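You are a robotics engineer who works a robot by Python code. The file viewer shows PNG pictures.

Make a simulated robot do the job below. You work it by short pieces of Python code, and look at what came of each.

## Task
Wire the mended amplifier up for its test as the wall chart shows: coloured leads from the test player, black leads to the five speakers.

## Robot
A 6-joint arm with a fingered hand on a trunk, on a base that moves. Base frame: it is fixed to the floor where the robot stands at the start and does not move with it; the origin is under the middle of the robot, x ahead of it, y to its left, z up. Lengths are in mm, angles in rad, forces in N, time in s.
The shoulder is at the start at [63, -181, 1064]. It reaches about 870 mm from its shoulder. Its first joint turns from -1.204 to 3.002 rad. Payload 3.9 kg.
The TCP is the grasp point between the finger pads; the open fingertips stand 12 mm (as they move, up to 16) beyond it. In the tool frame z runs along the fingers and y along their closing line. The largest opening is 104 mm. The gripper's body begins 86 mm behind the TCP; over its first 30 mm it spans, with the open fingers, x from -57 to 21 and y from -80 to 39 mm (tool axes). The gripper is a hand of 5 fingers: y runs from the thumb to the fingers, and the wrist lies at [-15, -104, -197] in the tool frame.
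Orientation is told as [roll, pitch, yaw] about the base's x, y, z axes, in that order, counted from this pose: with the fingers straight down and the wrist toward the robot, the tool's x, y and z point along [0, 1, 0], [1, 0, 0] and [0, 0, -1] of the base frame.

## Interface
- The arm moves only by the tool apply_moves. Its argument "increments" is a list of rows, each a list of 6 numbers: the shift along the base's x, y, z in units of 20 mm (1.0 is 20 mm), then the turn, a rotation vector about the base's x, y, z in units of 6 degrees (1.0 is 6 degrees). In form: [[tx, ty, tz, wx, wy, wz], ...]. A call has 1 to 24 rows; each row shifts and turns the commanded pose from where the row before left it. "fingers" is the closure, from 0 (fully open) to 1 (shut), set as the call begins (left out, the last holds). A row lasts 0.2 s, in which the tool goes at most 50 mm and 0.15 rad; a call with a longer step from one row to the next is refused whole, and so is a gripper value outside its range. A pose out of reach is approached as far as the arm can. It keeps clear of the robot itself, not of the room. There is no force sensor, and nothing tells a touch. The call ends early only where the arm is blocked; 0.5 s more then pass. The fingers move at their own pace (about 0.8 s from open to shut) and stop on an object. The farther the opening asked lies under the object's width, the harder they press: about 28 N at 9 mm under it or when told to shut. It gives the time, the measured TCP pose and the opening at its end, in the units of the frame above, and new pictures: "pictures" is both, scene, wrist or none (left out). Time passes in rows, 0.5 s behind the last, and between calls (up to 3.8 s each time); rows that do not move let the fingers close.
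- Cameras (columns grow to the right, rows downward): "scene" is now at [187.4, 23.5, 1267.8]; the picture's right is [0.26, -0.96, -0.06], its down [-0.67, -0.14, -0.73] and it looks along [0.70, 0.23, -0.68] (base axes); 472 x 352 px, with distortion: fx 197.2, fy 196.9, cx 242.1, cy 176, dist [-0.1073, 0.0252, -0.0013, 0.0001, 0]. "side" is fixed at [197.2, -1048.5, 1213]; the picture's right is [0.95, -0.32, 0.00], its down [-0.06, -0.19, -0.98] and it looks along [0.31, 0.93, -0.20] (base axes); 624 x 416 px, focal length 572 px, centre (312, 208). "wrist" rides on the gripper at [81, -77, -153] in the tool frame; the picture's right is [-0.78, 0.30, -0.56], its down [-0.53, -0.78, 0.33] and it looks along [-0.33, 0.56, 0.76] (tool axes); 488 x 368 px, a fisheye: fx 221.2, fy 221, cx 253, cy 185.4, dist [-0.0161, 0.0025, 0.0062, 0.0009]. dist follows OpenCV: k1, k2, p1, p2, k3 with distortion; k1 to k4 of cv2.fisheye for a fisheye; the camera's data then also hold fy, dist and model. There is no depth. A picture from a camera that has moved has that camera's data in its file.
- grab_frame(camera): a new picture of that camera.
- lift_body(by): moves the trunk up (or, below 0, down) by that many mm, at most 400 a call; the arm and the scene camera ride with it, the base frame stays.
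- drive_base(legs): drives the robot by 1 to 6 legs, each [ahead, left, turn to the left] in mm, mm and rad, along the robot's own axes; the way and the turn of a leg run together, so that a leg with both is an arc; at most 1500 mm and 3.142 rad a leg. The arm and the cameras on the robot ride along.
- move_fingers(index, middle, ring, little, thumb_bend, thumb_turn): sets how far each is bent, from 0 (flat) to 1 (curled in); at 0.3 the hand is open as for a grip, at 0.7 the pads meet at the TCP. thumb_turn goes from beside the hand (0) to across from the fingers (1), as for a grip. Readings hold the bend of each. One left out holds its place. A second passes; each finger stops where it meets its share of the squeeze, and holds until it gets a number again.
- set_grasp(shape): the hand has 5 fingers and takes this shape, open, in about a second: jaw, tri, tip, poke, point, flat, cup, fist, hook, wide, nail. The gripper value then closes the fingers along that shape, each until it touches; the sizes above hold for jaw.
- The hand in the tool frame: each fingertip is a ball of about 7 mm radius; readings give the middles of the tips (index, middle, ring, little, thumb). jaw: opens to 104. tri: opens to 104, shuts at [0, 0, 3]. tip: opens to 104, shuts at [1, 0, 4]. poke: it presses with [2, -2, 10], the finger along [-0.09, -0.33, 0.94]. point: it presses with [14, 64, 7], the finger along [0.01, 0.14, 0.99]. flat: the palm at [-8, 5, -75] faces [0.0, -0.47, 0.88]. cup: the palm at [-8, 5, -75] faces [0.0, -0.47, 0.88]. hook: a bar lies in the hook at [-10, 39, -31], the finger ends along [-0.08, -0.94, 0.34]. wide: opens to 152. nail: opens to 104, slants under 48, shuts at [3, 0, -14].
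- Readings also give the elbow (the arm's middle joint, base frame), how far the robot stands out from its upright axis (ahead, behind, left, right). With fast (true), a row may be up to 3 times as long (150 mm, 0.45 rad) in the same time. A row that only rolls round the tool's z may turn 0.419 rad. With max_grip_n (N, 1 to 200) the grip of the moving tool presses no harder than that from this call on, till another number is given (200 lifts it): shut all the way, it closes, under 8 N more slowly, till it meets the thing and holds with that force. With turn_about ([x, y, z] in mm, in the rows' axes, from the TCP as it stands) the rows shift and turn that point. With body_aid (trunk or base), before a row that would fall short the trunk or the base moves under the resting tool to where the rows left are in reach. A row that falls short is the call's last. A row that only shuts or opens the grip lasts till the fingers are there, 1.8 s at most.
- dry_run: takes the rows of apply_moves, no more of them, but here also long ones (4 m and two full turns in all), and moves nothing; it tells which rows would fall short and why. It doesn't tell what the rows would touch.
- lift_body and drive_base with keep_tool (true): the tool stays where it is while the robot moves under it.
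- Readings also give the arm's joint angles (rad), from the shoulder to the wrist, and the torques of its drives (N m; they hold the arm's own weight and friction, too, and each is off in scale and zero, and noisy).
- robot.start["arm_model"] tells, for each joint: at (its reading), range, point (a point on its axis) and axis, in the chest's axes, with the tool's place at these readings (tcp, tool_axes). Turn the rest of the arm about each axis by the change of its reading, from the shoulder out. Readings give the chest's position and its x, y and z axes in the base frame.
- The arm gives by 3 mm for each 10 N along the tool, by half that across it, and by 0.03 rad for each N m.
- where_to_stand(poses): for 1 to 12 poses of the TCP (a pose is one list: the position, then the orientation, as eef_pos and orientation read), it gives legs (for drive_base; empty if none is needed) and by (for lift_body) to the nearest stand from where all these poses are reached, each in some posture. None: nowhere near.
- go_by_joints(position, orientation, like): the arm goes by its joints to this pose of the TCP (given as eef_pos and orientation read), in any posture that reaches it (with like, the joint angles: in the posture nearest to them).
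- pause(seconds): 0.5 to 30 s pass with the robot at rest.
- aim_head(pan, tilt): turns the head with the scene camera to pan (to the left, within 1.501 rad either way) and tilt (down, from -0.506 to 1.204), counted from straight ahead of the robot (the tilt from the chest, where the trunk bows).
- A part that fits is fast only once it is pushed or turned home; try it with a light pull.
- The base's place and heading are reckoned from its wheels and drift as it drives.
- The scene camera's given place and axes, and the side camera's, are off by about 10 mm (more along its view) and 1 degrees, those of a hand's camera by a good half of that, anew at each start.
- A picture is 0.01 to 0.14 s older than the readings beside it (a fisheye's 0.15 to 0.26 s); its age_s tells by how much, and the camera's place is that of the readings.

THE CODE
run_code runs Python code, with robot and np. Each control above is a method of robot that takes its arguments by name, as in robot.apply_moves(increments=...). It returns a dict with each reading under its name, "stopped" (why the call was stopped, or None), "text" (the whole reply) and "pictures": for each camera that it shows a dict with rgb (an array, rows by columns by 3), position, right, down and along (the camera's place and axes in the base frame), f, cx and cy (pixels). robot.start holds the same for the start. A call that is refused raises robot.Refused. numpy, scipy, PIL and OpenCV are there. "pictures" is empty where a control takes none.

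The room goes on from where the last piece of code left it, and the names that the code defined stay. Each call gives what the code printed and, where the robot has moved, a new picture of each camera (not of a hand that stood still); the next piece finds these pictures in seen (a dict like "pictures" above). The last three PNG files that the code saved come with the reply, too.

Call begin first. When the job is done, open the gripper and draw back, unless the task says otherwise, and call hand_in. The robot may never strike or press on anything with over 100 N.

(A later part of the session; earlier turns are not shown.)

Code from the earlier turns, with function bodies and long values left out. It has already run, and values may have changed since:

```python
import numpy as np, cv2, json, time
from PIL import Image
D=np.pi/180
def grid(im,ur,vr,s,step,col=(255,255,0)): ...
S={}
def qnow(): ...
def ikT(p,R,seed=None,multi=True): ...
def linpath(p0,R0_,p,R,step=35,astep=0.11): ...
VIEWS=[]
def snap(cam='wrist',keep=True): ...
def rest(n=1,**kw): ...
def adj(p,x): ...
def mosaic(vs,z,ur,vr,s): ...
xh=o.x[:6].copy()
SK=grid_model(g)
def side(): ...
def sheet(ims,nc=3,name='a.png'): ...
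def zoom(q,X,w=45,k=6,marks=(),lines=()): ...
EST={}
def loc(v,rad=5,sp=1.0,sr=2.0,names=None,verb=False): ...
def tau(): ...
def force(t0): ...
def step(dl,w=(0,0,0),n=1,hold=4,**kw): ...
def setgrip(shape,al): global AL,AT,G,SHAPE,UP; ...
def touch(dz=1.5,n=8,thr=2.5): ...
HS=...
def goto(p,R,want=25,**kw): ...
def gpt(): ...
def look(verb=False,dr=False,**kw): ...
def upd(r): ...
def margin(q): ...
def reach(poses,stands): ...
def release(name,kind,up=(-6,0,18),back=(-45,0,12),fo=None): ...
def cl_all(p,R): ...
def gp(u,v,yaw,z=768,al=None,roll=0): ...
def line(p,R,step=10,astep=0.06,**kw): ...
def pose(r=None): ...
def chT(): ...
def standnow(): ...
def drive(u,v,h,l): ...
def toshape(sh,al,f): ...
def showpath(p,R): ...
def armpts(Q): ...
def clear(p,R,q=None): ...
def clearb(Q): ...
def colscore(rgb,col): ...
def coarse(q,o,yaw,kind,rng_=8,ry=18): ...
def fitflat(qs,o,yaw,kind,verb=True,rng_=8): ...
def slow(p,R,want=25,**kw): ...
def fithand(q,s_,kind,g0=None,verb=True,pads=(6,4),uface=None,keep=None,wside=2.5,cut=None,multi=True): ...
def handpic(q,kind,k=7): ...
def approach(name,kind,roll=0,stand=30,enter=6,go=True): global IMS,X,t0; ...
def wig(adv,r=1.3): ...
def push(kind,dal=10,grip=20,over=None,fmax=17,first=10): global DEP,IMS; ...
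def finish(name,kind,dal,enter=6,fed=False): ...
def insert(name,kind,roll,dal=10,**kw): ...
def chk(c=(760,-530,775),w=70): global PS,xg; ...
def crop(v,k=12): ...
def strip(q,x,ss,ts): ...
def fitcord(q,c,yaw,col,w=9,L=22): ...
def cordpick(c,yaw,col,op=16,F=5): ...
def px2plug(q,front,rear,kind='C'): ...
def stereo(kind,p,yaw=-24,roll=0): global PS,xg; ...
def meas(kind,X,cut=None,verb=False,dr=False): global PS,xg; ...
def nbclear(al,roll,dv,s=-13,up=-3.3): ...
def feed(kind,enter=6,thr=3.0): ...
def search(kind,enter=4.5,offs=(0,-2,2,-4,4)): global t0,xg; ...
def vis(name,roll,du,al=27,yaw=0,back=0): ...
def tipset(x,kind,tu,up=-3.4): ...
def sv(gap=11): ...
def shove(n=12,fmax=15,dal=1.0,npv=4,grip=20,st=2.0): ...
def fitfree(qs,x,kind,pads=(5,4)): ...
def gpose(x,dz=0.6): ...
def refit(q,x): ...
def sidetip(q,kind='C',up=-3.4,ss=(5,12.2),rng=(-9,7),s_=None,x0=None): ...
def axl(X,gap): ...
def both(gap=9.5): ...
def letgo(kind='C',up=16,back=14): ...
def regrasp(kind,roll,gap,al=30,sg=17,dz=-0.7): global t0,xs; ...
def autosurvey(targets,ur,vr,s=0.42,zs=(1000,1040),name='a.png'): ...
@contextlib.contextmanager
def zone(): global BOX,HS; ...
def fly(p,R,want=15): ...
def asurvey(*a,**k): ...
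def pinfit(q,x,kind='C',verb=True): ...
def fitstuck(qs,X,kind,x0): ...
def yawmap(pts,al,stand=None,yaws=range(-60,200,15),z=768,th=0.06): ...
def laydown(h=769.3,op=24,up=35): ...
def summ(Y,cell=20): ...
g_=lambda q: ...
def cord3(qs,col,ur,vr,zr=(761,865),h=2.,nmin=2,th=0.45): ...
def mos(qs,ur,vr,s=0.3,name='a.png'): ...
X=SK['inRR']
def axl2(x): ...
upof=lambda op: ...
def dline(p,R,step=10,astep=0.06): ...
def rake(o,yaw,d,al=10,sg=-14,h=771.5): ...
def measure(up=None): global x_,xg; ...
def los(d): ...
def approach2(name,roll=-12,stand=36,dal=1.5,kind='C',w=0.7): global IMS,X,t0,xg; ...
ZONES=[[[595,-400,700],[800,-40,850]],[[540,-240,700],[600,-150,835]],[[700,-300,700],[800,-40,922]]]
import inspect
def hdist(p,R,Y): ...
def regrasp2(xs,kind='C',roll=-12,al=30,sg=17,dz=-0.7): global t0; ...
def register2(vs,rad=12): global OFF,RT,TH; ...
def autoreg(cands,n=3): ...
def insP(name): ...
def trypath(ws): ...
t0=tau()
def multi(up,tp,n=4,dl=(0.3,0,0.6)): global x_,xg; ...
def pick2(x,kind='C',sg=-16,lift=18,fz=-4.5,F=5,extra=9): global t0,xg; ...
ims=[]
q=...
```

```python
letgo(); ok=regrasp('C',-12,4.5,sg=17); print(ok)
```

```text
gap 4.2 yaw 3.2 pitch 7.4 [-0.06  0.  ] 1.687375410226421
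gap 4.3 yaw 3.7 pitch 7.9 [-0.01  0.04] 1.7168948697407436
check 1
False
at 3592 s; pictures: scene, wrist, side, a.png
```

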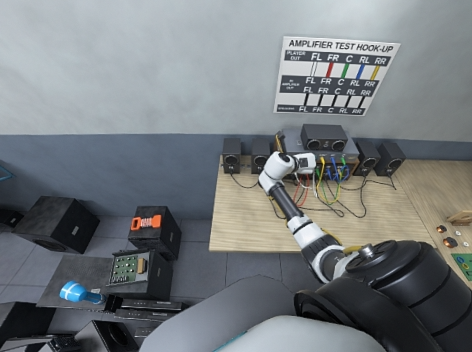

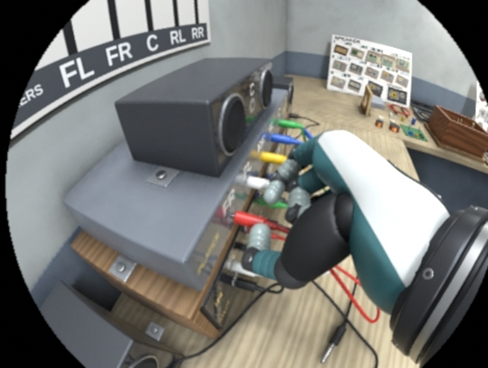

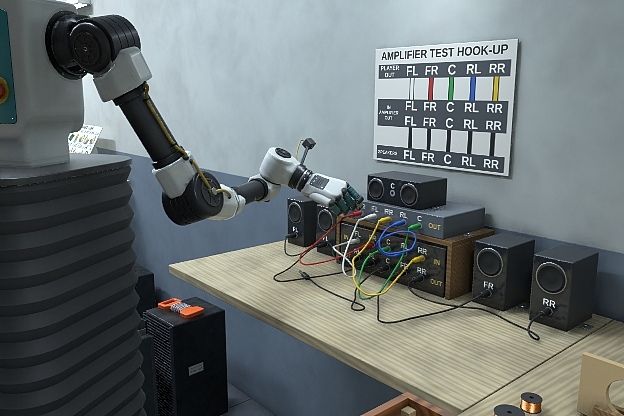

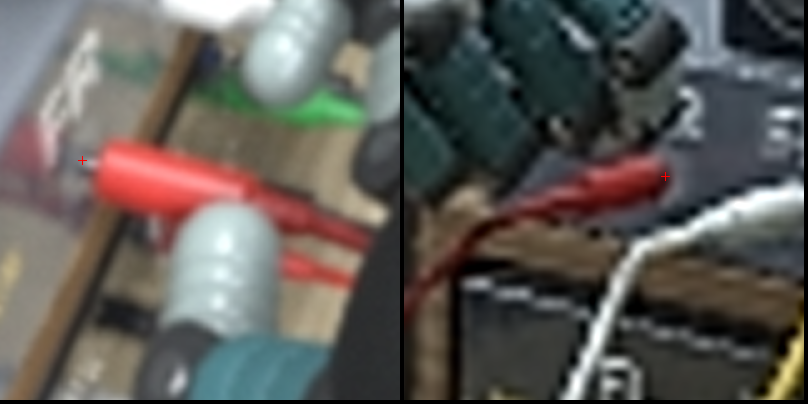

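```python
regrasp2([4.2,2.5*D,5.5*D,0,0],sg=17,dz=0.0); t0=tau()
rest(3,fingers=1.0,max_grip_n=17); ims=[]; log=[]
for k in range(9):
    step([1.8,0.35,0.25],hold=3); F=force(t0); log.append('%s'%F.round(1)); v=adj(snap(),xh); ims.append(zoom(v,X+[-8,0,0],26,5))
    if F[0]>12.5 or S['opening']<3: break
q=look(); print(' '.join(log),S['opening'],(gpt()-X).round(1)); sheet(ims,5,'c.png')
```

```text
1 [-1.1   0.91 -0.49]
[-0.11  0.84 -0.42]
held 5.1 [1.  2.3 0.3]
[2.2 3.8 1.3] 4.6 [-20.51   0.91  -0.26]
[ 1.2 -2.2 -0.1] [ 2.7 -0.4  0.4] [ 5.2 -0.9  0.2] [ 7.4 -0.4  1.1] [ 6.6 -0.   1.6] [6.7 1.5 1.6] [8.3 1.8 2.1] [9.6 1.8 2. ] [11.4  3.1  1.9] 4.9 [-11.8  -0.    0.1]
at 3610 s; pictures: scene, wrist, side, a.png, c.png
```

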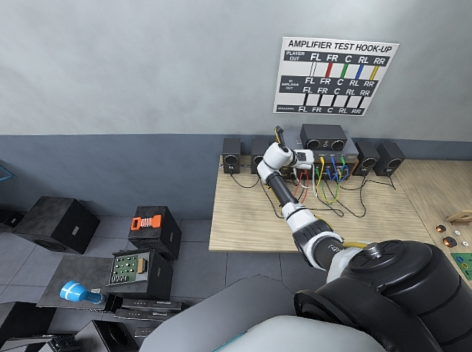

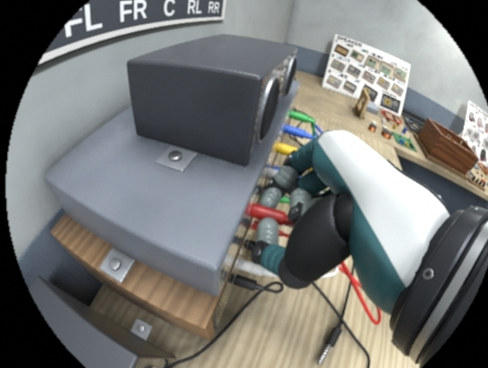

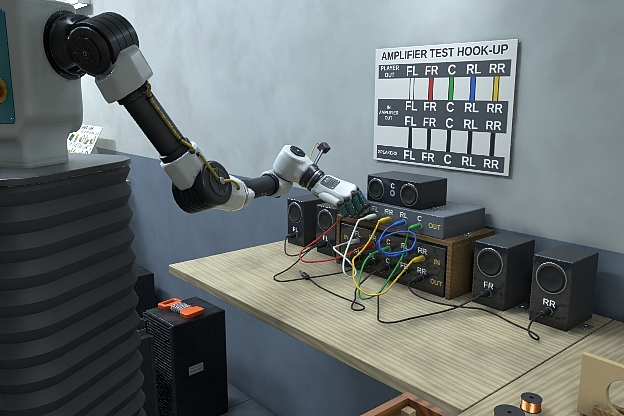

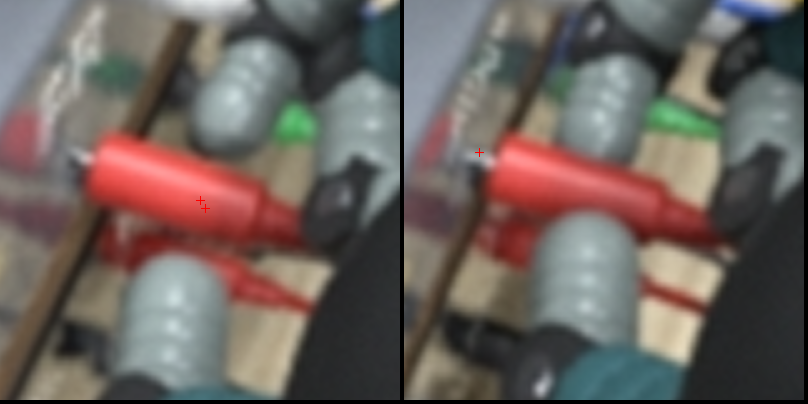

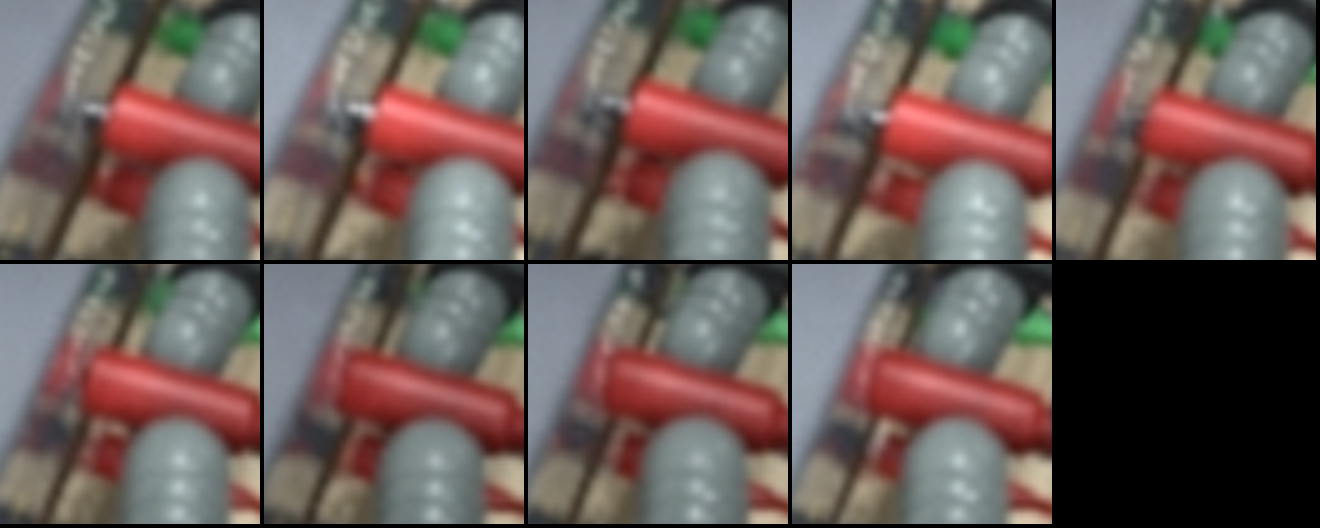

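```python
step([1.5,0,0],hold=3); print(force(t0).round(1))
release('plFR','C'); step([-50,0,8],n=3); q=look(); s_=side()
sheet([zoom(s_,np.array([700,-110,860]),80,6),zoom(q,np.array([700,-80,850]),150,3)],2,'a.png')
```

```text
[13.6  2.   2. ]
pull [-3.4  2.9  1.7]
plFR gap by rear edge 0.25 rings 1
at 3621 s; pictures: scene, wrist, side, b.png, a.png
```

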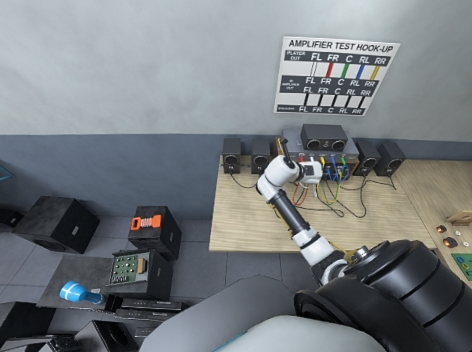

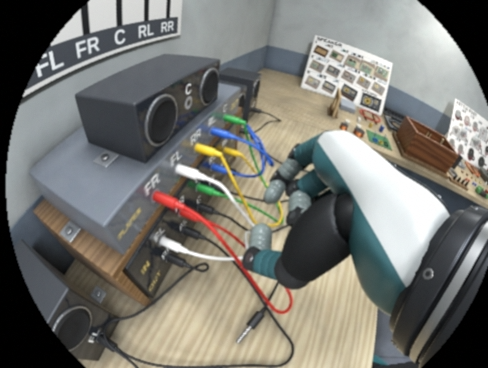

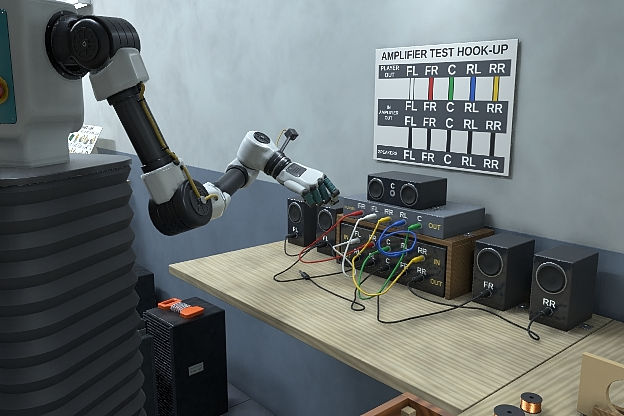

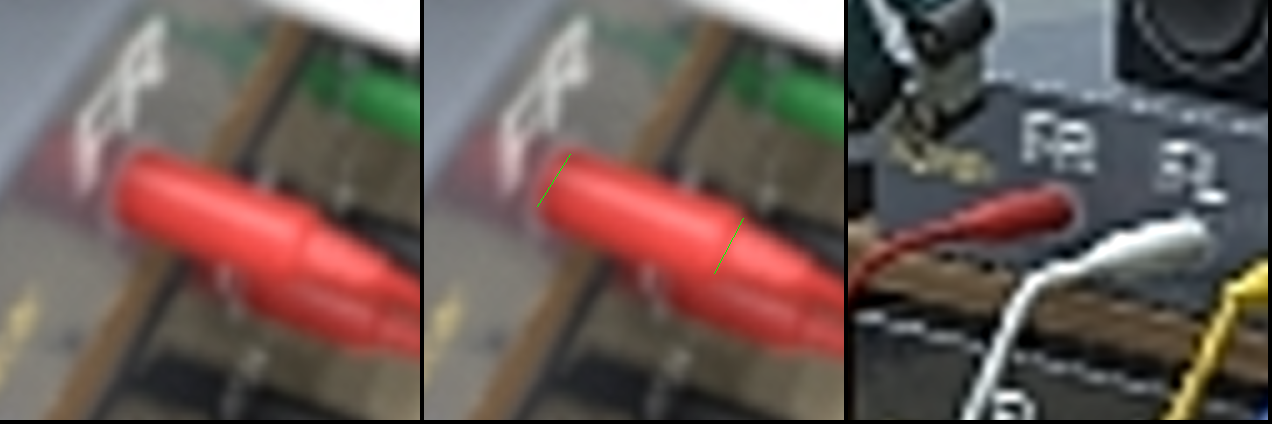

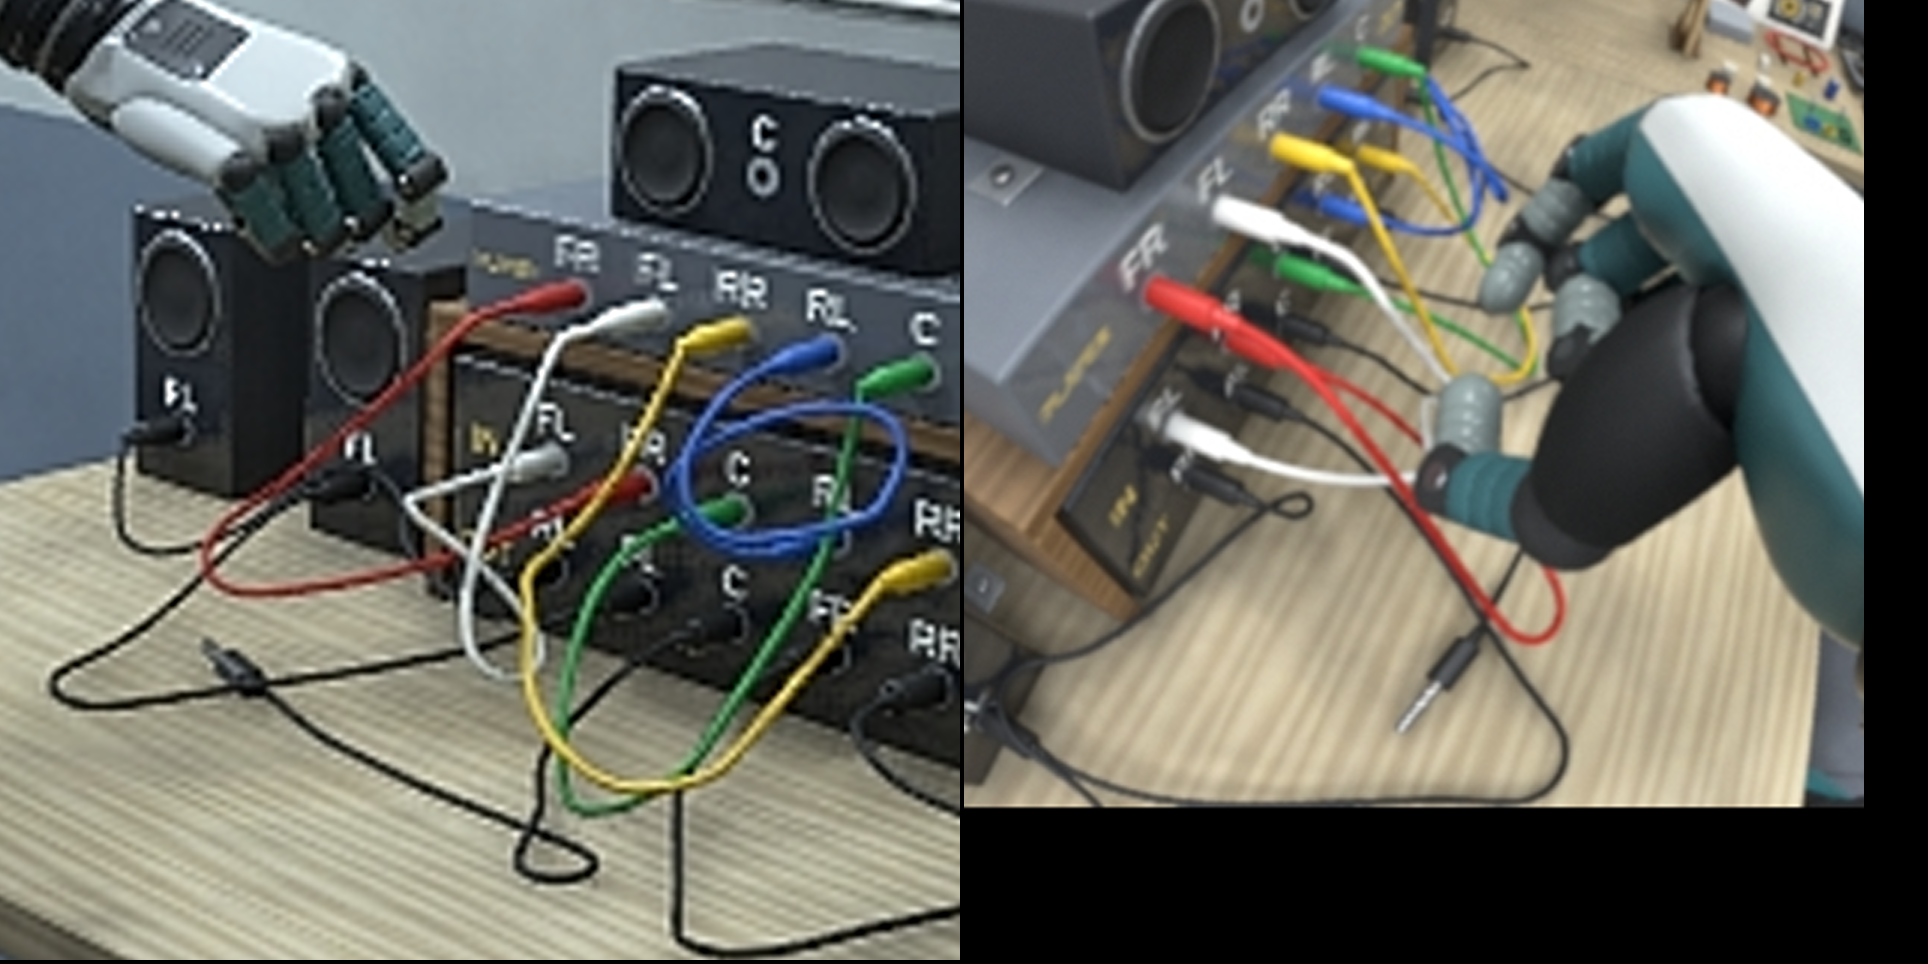

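```python
ZONES[:]=[[[640,-290,700],[800,-110,880]],[[680,-300,700],[800,-120,915]],[[735,-270,700],[800,-50,922]],[[675,-160,700],[800,-25,900]],[[598,-105,795],[700,-20,880]]]
st=standnow(); ys=range(-60,200,15); print(list(ys))
for s_t in (st,(111,135,20*D,215),(126.8,118.1,12.4*D,200)):
    print(np.round(s_t,2))
    yawmap([(600,-245),(625,-190),(560,-300),(520,-330),(500,-250)],0,s_t,ys)
    yawmap([(560,-200),(520,-200),(520,-150),(560,-280),(520,-280)],26,s_t,ys)
setgrip('nail',26); X_=SK['sC']
P_=[gp(640,-160,-25,985,26,0),gp(X_[0]-80,X_[1],0,980,26,0),gp(X_[0]-45,X_[1],0,980,26,0),gp(X_[0]-30,X_[1],0,980,30,0),gp(X_[0]-8,X_[1],0,980,34,0),gp(X_[0]-8,X_[1],0,980,34,-10),gp(X_[0]-110,X_[1],0,1010,34,0)]
print(reach(P_,[st,(111,135,20*D,215),(126.8,118.1,12.4*D,200),(126.8,118.1,12.4*D,250)])[0].round(2))
for p_ in P_: print(cl_all(*p_)[[0,15,16]],end=' ')
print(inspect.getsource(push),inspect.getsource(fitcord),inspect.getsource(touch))
```

```text
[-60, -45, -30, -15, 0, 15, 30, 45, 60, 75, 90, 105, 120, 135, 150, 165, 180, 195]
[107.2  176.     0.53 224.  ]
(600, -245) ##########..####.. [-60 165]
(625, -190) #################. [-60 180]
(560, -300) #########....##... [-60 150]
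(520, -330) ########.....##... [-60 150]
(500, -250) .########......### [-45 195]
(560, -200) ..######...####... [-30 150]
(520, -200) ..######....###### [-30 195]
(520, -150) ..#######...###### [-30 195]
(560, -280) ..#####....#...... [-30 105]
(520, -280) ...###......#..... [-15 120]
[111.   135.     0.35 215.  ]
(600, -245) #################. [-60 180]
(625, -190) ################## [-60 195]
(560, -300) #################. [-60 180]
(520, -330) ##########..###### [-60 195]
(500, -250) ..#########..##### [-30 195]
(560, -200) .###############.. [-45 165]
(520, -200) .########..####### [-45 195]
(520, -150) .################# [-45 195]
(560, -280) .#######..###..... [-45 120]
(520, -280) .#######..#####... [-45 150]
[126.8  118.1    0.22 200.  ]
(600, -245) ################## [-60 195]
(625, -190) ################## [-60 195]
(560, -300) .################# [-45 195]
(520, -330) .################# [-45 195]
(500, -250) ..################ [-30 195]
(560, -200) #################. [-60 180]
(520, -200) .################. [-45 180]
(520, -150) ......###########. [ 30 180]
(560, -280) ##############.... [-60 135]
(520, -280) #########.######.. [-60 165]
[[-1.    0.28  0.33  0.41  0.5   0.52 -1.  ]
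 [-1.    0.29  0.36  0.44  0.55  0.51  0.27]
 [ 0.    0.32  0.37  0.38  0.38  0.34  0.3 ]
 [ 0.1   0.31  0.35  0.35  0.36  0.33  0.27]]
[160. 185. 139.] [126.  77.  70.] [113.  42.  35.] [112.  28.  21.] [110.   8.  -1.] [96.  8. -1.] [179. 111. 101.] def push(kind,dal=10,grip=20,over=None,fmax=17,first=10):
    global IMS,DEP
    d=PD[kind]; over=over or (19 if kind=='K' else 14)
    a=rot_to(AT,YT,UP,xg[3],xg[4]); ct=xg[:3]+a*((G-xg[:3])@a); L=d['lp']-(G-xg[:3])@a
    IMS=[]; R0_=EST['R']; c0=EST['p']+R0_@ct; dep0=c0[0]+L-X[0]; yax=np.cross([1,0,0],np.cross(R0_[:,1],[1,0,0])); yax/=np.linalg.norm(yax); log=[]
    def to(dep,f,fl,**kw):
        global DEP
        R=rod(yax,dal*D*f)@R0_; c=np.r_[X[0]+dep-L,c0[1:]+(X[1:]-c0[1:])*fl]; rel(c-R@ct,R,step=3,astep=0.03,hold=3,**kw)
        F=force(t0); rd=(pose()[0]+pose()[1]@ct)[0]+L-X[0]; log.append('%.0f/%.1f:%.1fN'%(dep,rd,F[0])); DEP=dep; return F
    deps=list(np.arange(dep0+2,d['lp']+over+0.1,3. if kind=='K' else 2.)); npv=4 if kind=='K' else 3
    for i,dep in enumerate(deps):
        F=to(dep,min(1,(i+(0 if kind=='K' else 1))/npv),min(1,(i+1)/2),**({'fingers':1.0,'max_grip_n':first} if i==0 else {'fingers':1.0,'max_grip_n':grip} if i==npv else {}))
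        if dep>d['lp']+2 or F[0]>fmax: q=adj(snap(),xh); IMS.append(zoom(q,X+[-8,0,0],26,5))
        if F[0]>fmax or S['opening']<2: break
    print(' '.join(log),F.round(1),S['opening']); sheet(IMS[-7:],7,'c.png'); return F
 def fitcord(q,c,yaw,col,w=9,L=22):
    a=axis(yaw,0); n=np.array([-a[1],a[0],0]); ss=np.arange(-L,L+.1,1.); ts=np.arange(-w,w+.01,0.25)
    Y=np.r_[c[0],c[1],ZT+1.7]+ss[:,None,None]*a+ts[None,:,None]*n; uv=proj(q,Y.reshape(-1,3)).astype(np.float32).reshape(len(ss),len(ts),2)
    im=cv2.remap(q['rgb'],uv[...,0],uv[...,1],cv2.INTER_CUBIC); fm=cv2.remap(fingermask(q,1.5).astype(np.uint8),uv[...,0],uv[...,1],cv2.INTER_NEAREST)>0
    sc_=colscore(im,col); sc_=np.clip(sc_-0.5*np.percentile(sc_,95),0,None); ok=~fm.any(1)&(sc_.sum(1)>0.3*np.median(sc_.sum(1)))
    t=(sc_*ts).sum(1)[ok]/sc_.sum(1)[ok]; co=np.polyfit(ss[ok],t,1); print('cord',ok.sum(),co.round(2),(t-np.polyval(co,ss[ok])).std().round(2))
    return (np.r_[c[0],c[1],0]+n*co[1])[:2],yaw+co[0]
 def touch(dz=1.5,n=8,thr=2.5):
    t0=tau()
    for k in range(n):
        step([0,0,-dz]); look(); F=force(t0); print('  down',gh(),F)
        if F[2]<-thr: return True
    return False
at 3621 s; pictures: none, as the robot has not moved
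```

```python
setgrip('nail',27); step([-30,0,15],n=2)
SV=[]
with zone():
    for a in ((600,-130,20,960,27,-5),(590,-230,40,950,15,-10),(560,-260,10,900,27,-5),(540,-140,40,900,27,-5)):
        p,R=gp(*a); qq=ikT(p,R)
        if qq is None or margin(qq)<0.05 or clear(p,R)[0]<10: print('skip',a); continue
        r=goto(p,R,want=15)
        if r is None or r['stopped']: continue
        rest(3); SV.append(look()); print(a,len(SV[-1]['det']))
ur=(480,830);vr=(-340,100)
ims=[np.array(grid(mosaic([v],763,ur,vr,0.6),ur,vr,0.6,50,(255,0,255))) for v in SV]
sheet([Image.fromarray(i) for i in ims],2)
```

```text
skip (600, -130, 20, 960, 27, -5)
skip (590, -230, 40, 950, 15, -10)
skip (560, -260, 10, 900, 27, -5)
skip (540, -140, 40, 900, 27, -5)
Traceback (most recent call last):
  File "code458", line 12, in <module>
    sheet([Image.fromarray(i) for i in ims],2)
    ~~~~~^^^^^^^^^^^^^^^^^^^^^^^^^^^^^^^^^^^^^
  File "code26", line 4, in sheet
    h=max(i.shape[0] for i in ims);w=max(i.shape[1] for i in ims); nr=-(-len(ims)//nc); o=np.zeros((nr*(h+4),min(nc,len(ims))*(w+4),3),np.uint8)
ValueError: max() iterable argument is empty
at 3622 s; pictures: scene, wrist, side
```

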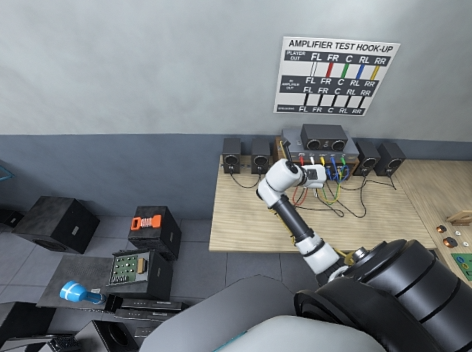

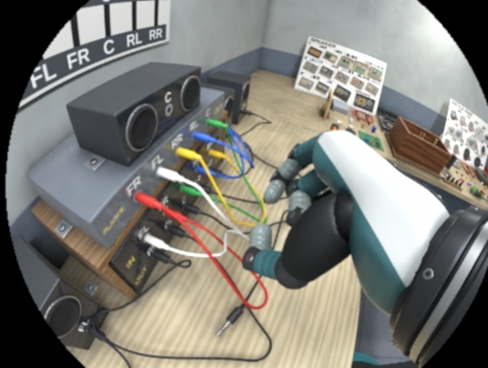

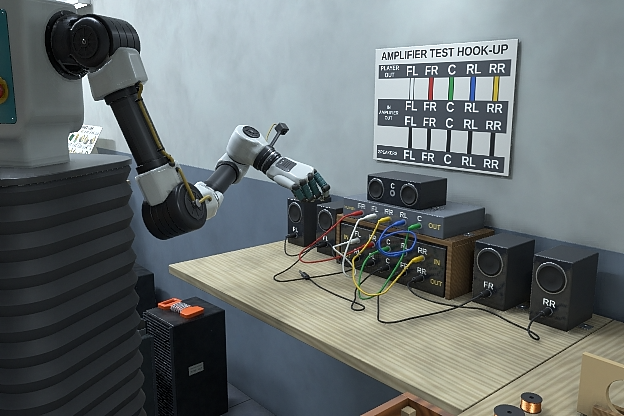

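```python
step([-40,10,0],n=3); print(gpt(),margin(qnow()))
drive(127,116,12.4,224); EST['p'],EST['R']=pose(); print(gpt())
with zone(): autoreg([(650,-260,20,950,30),(660,-150,10,950,30),(640,-60,0,950,30),(630,-200,40,950,25)],n=4)
```

```text
[614.63 -49.45 968.46] 0.18113
(123.0, 118.3, 0.21180476275214571, 224.0) [ 544.24 -257.6   954.6 ]
[ 540.23 -252.97  967.98]
at (650, -260, 20, 950, 30)
at (660, -150, 10, 950, 30)
at (630, -200, 40, 950, 25)
dets [1, 1, 1]
shift [0.52 2.32 0.39] turn mrad 0.5 sd [ 1.4  1.9  0.8 11.8] rms 0.29 (123.4, 120.4, 0.21229114757605155, 224.0)
at 3635 s; pictures: scene, wrist, side
```

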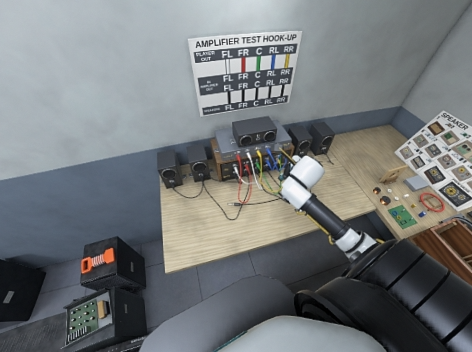

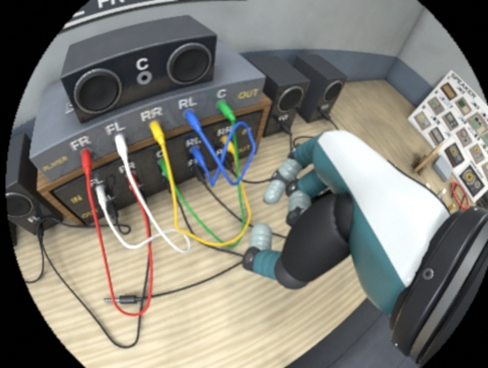

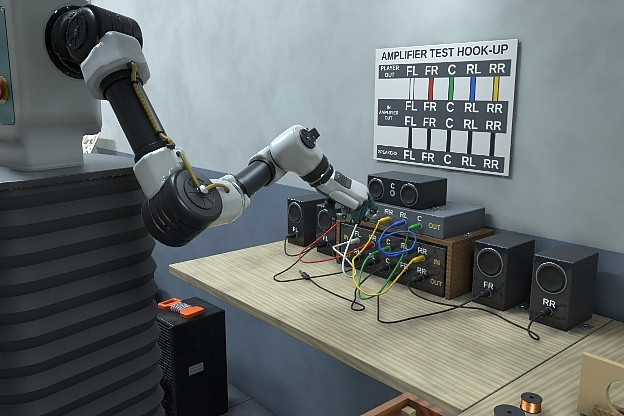

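```python
SV=[loc(v) for v in VIEWS[-3:]]; s_=side()
LOOPS={}
for col in ('red','green','yellow','blue'):
    Y=cord3(SV+[s_],col,(580,775),(-300,0),(765,925),h=2.5,nmin=3); LOOPS[col]=Y; print(col,len(Y),[t[0] for t in sorted(summ(Y,25)) if t[0][0]<740])
Yw=cord3(SV+[s_],'white',(660,775),(-190,-20),(770,925),h=2.5,nmin=3); LOOPS['white']=Yw; print('white',len(Yw),[t[0] for t in sorted(summ(Yw,25))][:20])
ur=(520,830);vr=(-340,100)
Image.fromarray(grid(mosaic([SV[2]],763,ur,vr,0.4),ur,vr,0.4,50,(255,0,255))).save('a.png')
sheet([zoom(v,np.array([645,-45,763]),35,8) for v in SV],3,'b.png')
```

```text
red 618 [[624, -52, 816], [627, -29, 822], [638, -67, 816], [642, -25, 835], [655, -31, 847], [660, -80, 820], [674, -39, 859], [684, -92, 824], [692, -48, 873], [704, -53, 884], [713, -101, 829], [723, -58, 896]]
green 1537 [[657, -205, 771], [673, -186, 782], [677, -182, 797], [687, -176, 809], [688, -239, 783], [702, -169, 821], [704, -242, 800], [714, -207, 884], [715, -244, 813], [720, -163, 833], [724, -246, 829], [724, -212, 900]]
yellow 1091 [[652, -210, 874], [658, -201, 792], [663, -194, 777], [664, -219, 771], [673, -174, 772], [675, -239, 773], [686, -152, 814], [689, -251, 785], [702, -142, 833], [707, -254, 796], [720, -148, 848], [731, -152, 860], [738, -154, 872]]
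blue 1802 [[710, -234, 859], [713, -207, 879], [715, -209, 894], [723, -254, 864], [724, -246, 834], [726, -203, 854], [729, -209, 903], [732, -221, 897]]
white 1768 [[665, -143, 877], [666, -142, 848], [669, -141, 830], [674, -135, 810], [677, -182, 793], [678, -179, 810], [678, -126, 823], [679, -140, 792], [683, -127, 869], [690, -120, 839], [694, -172, 816], [694, -78, 845], [696, -88, 835], [701, -108, 829], [702, -116, 859], [704, -105, 817], [705, -122, 817], [705, -74, 803], [707, -167, 825], [707, -67, 842]]
at 3635 s; pictures: a.png, b.png
```

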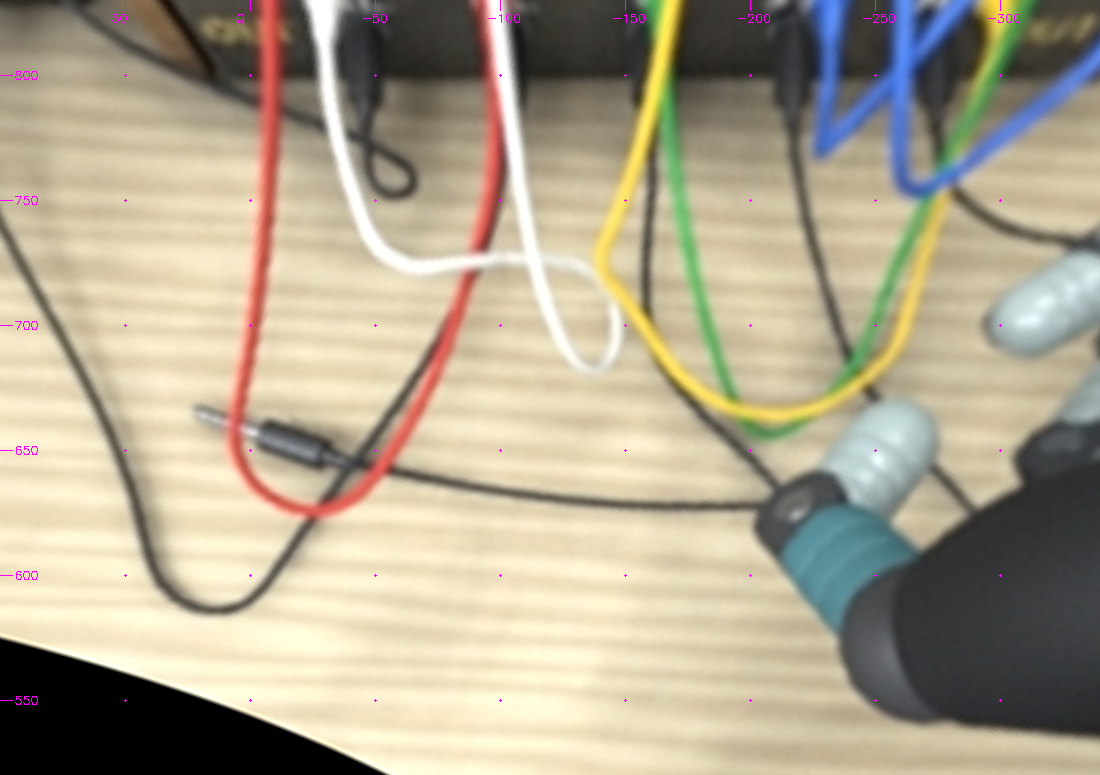

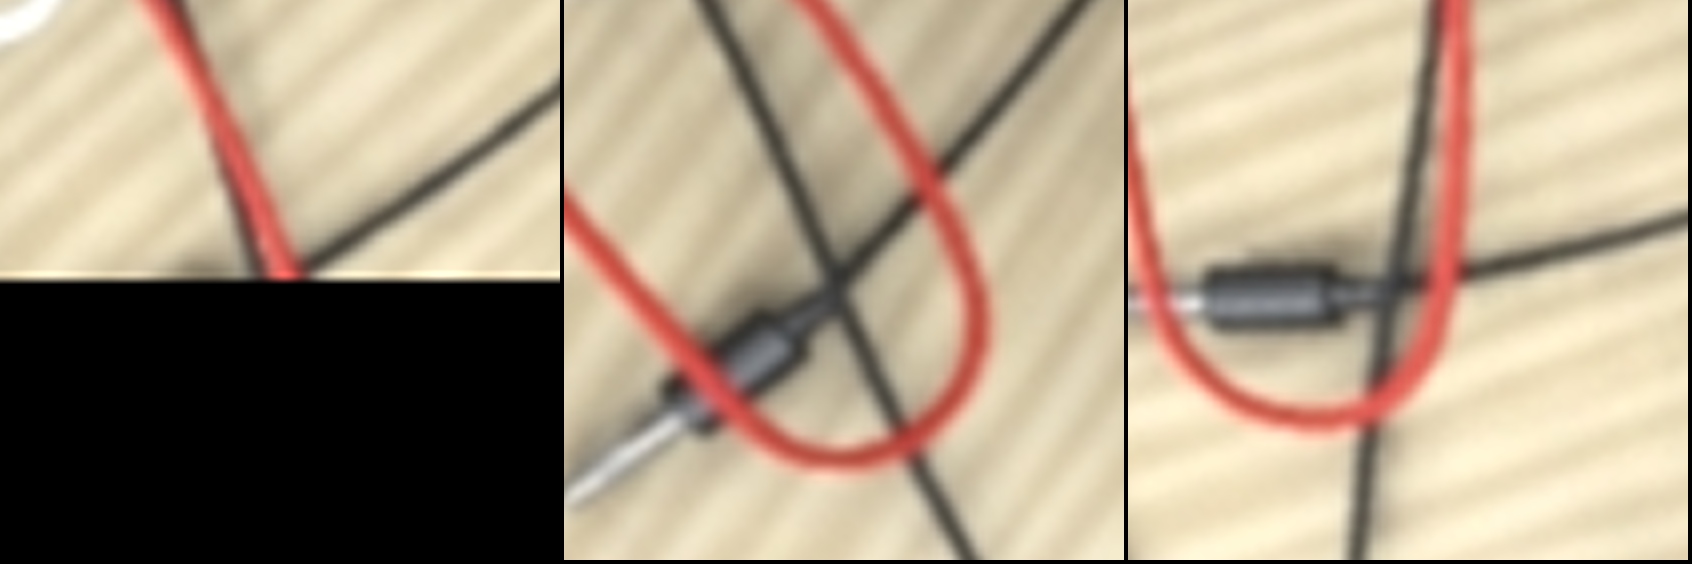

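```python
def poly(P_,h=3):
    P_=np.array(P_,float); return np.vstack([np.linspace(a,b,max(2,int(np.linalg.norm(b-a)/h))) for a,b in zip(P_[:-1],P_[1:])])
OB=np.vstack([poly([[765,-65,914],[723,-58,896],[674,-39,859],[642,-25,835],[627,-29,822],[622,-50,815],[638,-67,816],[684,-92,824],[765,-105,840]]),
 poly([[765,-53,840],[715,-60,835],[705,-100,825],[700,-135,805],[680,-140,785],[678,-130,805],[715,-118,880],[740,-111,908],[765,-111,914]]),
 poly([[765,-157,914],[738,-154,872],[702,-142,833],[686,-152,812],[668,-180,785],[662,-205,775],[675,-239,775],[707,-254,796],[762,-261,840]]),
 poly([[765,-157,840],[720,-163,833],[687,-176,809],[657,-205,771],[688,-239,783],[724,-246,829],[762,-249,912]]),
 poly([[765,-203,914],[729,-209,903],[713,-207,879],[710,-234,859],[723,-254,864],[750,-255,890],[732,-221,897],[726,-203,854],[762,-209,840]])])
HS2=np.vstack([HS,[[8,45,-60,11],[4,32,-22,8],[2,-28,-17,8],[3,12,-14,7],[3,-14,-15,7],[-10,40,-60,10],[-27,38,-60,10],[-45,34,-65,10],[45,-80,-160,14]]])
def obclear(p,R):
    P_=p+HS2[:,:3]@R.T; d=np.linalg.norm(P_[:,None]-OB[None],axis=2).min(1)-HS2[:,3]-2.2; return round(float(d.min()),1),int(d.argmin())
setgrip('nail',0); res=[]
for v,u in ((-100,634),(-115,632),(-130,630),(-145,629),(-160,628),(-180,628)):
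    best=[]
    for yw in range(35,150,10):
        for al in (-15,-5,5,15,25):
            p,R=gp(u,v,yw,768,al); c=min(obclear(p,R),obclear(p+[0,0,30],R)); best.append((c[0],c[1],yw,al))
    print(v,sorted(best)[::-1][:5],[b for b in sorted(best)[::-1] if 55<=b[2]<=125][:3])
```

```text
-100 [(14.4, 16, 35, 25), (11.2, 15, 35, 15), (6.7, 17, 35, 5), (6.4, 15, 45, 25), (3.7, 15, 45, 15)] [(2.6, 22, 75, -5), (0.2, 15, 55, 25), (0.0, 22, 85, 5)]
-115 [(12.9, 15, 35, 25), (11.8, 15, 35, 15), (10.9, 15, 35, 5), (10.4, 15, 45, 25), (10.2, 15, 45, 15)] [(5.5, 15, 55, 25), (2.5, 15, 55, 15), (1.8, 22, 85, -15)]
-130 [(7.1, 15, 35, 25), (5.4, 15, 35, 15), (3.6, 15, 35, 5), (2.9, 15, 65, 25), (2.5, 17, 65, 15)] [(2.9, 15, 65, 25), (2.5, 17, 65, 15), (2.2, 23, 105, -15)]
-145 [(6.1, 15, 35, 25), (4.1, 15, 35, 15), (3.3, 22, 115, -15), (1.7, 15, 35, 5), (1.5, 9, 125, -15)] [(3.3, 22, 115, -15), (1.5, 9, 125, -15), (-0.3, 23, 115, -5)]
-160 [(6.1, 15, 35, 25), (4.5, 15, 35, 15), (3.0, 9, 135, -15), (2.4, 15, 35, 5), (1.0, 11, 125, -15)] [(1.0, 11, 125, -15), (1.0, 11, 95, -5), (-0.8, 11, 115, -15)]
-180 [(2.7, 18, 35, 25), (1.7, 18, 35, 15), (0.6, 18, 35, 5), (0.4, 11, 125, -15), (0.3, 11, 145, -15)] [(0.4, 11, 125, -15), (-0.4, 11, 115, -15), (-1.6, 13, 105, -15)]
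at 3635 s; pictures: none, as the robot has not moved
```

```python
for v,u in ((-100,634),(-115,632),(-130,630),(-145,629),(-160,628),(-260,612)):
    best=[]
    for yw in range(-30,40,10):
        for al in (10,20,27):
            p,R=gp(u+13,v,yw,767.5,al); c=min(obclear(p,R),obclear(p+[0,0,15],R),obclear(p+[-30,0,15],R)); qq=ikT(p,R); best.append((c[0],c[1],yw,al,-1 if qq is None else round(margin(qq),2)))
    print(v,sorted(best)[::-1][:4])
for (u,v,yw) in ((622,-252,45),(610,-257,0),(627,-240,60),(595,-245,90)):
    print((u,v),[(y,al,obclear(*gp(u,v,y,768,al))) for y in (yw-30,yw-15,yw) for al in (0,20)])
```

```text
-100 [(7.0, 15, 30, 27, 0.1), (4.7, 15, 30, 20, 0.1), (1.5, 8, 20, 27, 0.07), (-0.2, 8, 30, 10, 0.11)]
-115 [(10.5, 15, 20, 27, 0.1), (9.0, 15, 20, 20, 0.1), (5.5, 15, 30, 27, 0.13), (5.4, 8, 10, 27, 0.08)]
-130 [(14.3, 15, 10, 27, 0.1), (12.2, 15, 10, 20, 0.12), (10.3, 8, 0, 27, 0.1), (9.0, 15, 10, 10, 0.16)]
-145 [(18.4, 18, 0, 27, 0.12), (18.2, 8, -10, 27, 0.13), (17.5, 18, 0, 20, 0.15), (16.8, 8, -10, 20, 0.16)]
-160 [(20.1, 16, -20, 27, 0.17), (19.6, 16, -20, 20, 0.21), (17.3, 18, -10, 27, 0.15), (16.4, 18, -10, 20, 0.19)]
-260 [(44.8, 20, 30, 10, 0.43), (44.7, 20, 30, 27, 0.44), (44.7, 20, 30, 20, 0.43), (40.2, 16, 20, 27, 0.4)]
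(622, -252) [(15, 0, (35.5, 0)), (15, 20, (37.1, 16)), (30, 0, (43.3, 20)), (30, 20, (43.1, 20)), (45, 0, (35.2, 18)), (45, 20, (37.8, 18))]
(610, -257) [(-30, 0, (-5.4, 0)), (-30, 20, (20.6, 16)), (-15, 0, (1.9, 0)), (-15, 20, (28.7, 16)), (0, 0, (28.5, 0)), (0, 20, (38.9, 16))]
(627, -240) [(30, 0, (31.4, 18)), (30, 20, (34.0, 20)), (45, 0, (23.0, 18)), (45, 20, (25.6, 18)), (60, 0, (14.7, 18)), (60, 20, (17.2, 18))]
(595, -245) [(60, 0, (39.0, 15)), (60, 20, (45.4, 15)), (75, 0, (29.1, 15)), (75, 20, (33.9, 15)), (90, 0, (23.4, 15)), (90, 20, (25.4, 15))]
at 3635 s; pictures: none, as the robot has not moved
```

```python
ZONES[:]=[[[655,-270,700],[800,-120,800]],[[675,-270,700],[800,-110,850]],[[700,-270,700],[800,-40,922]],[[615,-100,805],[700,-20,885]]]
def pathclear(ws,a=None):
    a=a or pose(); m=(999,0)
    for w in ws:
        for t in linpath(*a,*w,8,0.06): m=min(m,obclear(*t))
        a=w
    return m
setgrip('nail',10); ws=[gp(590,-290,40,900,15,-5),gp(600,-290,40,830,10)]
print(pathclear(ws)); 
if trypath(ws) and pathclear(ws)[0]>15:
    for w in ws: line(*w)
    rest(3); q=look(); s_=side(); c=np.array([625,-220,762])
    ur=(540,720);vr=(-330,-130)
    sheet([zoom(q,c,50,7),zoom(s_,c,22,16),np.array(grid(mosaic([q],762,ur,vr,0.28),ur,vr,0.28,50,(255,0,255)))],3)
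```

```text
(88.4, 18)
{'ok': True, 'clear': (131.6, 16), 'margin': 0.47, 'jump': 0.04} [-0.46  0.93  1.93  0.05 -1.06  1.76]
{'ok': True, 'clear': (65.3, 16), 'margin': 0.62, 'jump': 0.08} [-0.23  0.66  1.69  0.05 -1.07  1.41]
at 3641 s; pictures: scene, wrist, side, a.png
```

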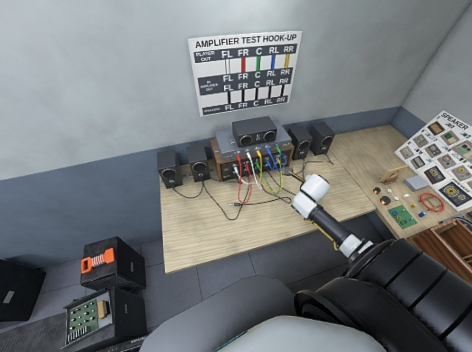

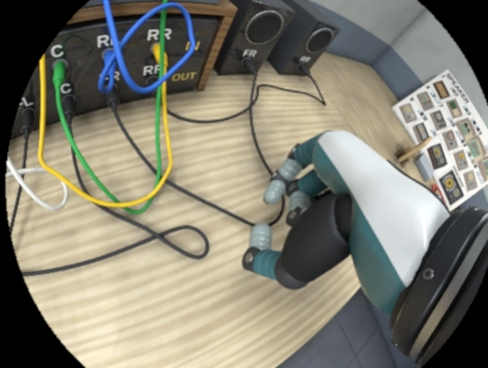

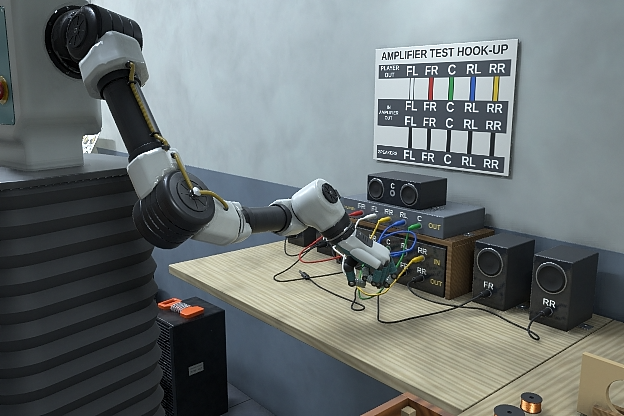

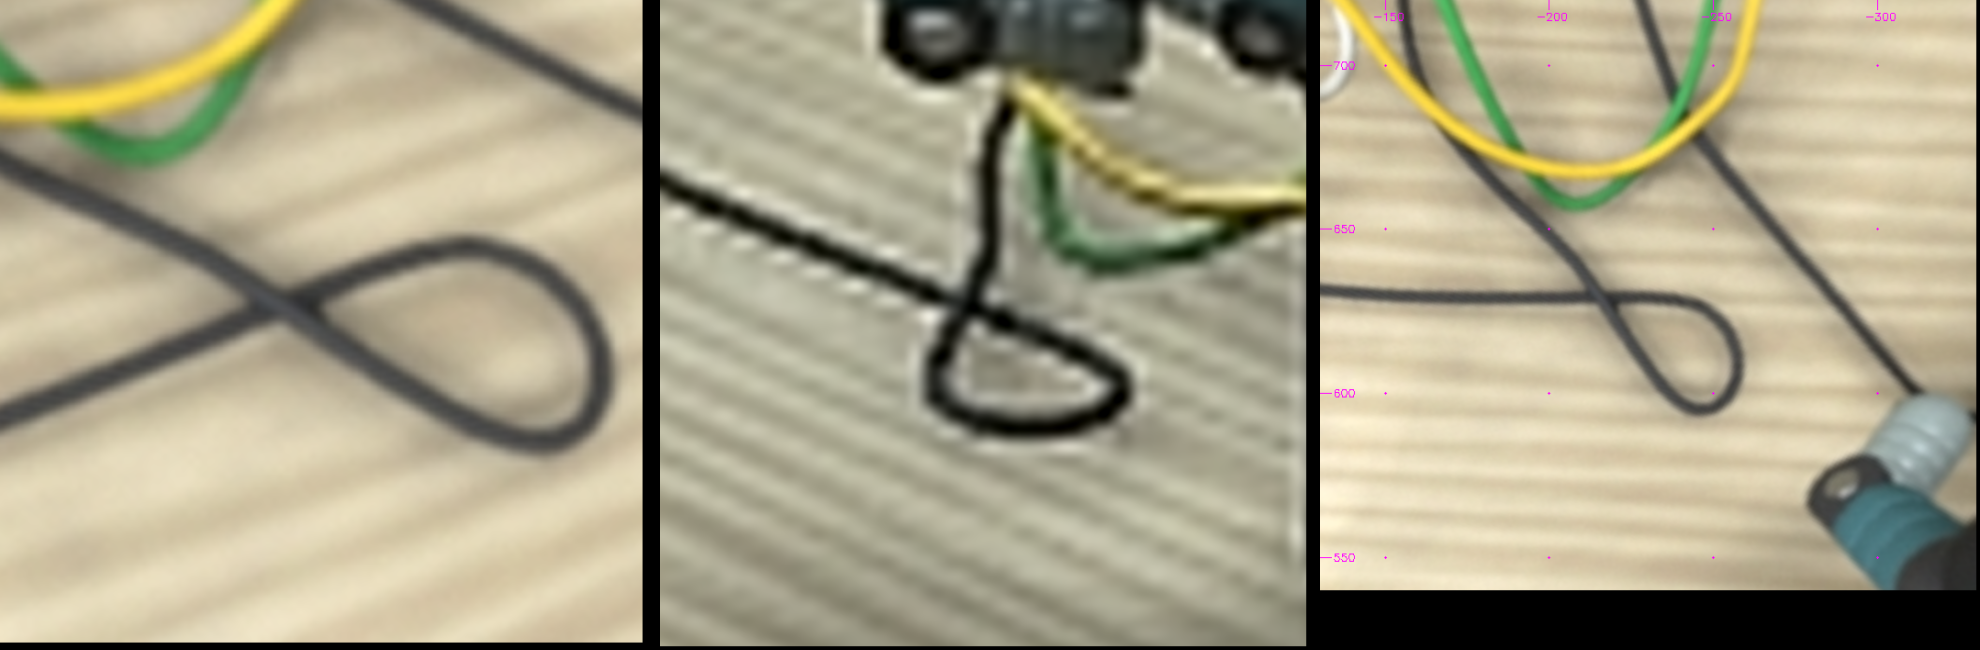

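```python
setgrip('nail',22)
ws=[gp(560,-220,15,810,22),gp(590,-152,-6,785,22),gp(642,-152,-6,780,22),gp(642,-152,-6,767.5,22),gp(575,-152,-6,767.5,22),gp(570,-152,-6,800,22)]
a=pose()
for w in ws: print(pathclear([w],a),end=' '); a=w
print(); trypath(ws)
```

```text
(92.2, 20) (56.8, 8) (19.5, 18) (18.7, 18) (24.3, 18) (67.4, 16) 
{'ok': True, 'clear': (45.0, 16), 'margin': 0.28, 'jump': 0.07} [-0.26  0.32  1.75 -0.4  -1.2   1.88]
{'ok': True, 'clear': (20.0, 16), 'margin': 0.07, 'jump': 0.05} [ 0.02  0.03  1.44 -0.71 -1.39  2.13]
{'ok': True, 'clear': (15.0, 16), 'margin': 0.09, 'jump': 0.05} [ 0.18  0.05  1.23 -0.7  -1.34  2.15]
{'ok': True, 'clear': (2.5, 16), 'margin': 0.16, 'jump': 0.03} [ 0.19  0.05  1.18 -0.71 -1.31  2.19]
{'ok': True, 'clear': (2.5, 16), 'margin': 0.05, 'jump': 0.05} [-0.02  0.02  1.43 -0.73 -1.35  2.17]
{'ok': True, 'clear': (13.3, 16), 'margin': 0.04, 'jump': 0.05} [-0.04  0.02  1.56 -0.72 -1.43  2.09]
at 3641 s; pictures: none, as the robot has not moved
```

```python
st=standnow()
ws=[gp(560,-220,15,810,22),gp(590,-150,5,785,22),gp(642,-148,-2,780,22),gp(642,-148,-2,767.5,22),gp(575,-150,12,767.5,22),gp(570,-150,15,800,22)]
print(reach(ws,[(st[0],st[1],st[2],l) for l in (224,200,180,160)])[0].round(2))
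a=pose()
for w in ws: print(pathclear([w],a),end=' '); a=w
```

```text
[[0.27 0.07 0.15 0.15 0.07 0.07]
 [0.3  0.08 0.15 0.15 0.07 0.07]
 [0.33 0.08 0.15 0.15 0.07 0.08]
 [0.37 0.09 0.16 0.15 0.08 0.09]]
(92.2, 20) (61.7, 16) (17.9, 18) (17.5, 18) (24.2, 18) (71.1, 18)
at 3641 s; pictures: none, as the robot has not moved
```

```python
rest(3,fingers=1-4/104,max_grip_n=200); upd(robot.move_fingers(middle=1,ring=1,little=1))
for w in ws[:2]: line(*w)
rest(2); q=look(); c,yw=fitcord(q,(629,-150),88*D,'K'); print(c,yw/D)
line(*gp(c[0]+13,-148,-2,781,22),step=6); q=look(); s_=side()
sheet([zoom(q,gpt(),110,3),zoom(s_,gpt()+[0,0,30],55,6)],2)
```

```text
cord 45 [-0.02  0.6 ] 0.2
[ 628.4  -149.98] 86.71309290057948
at 3652 s; pictures: scene, wrist, side, a.png
```

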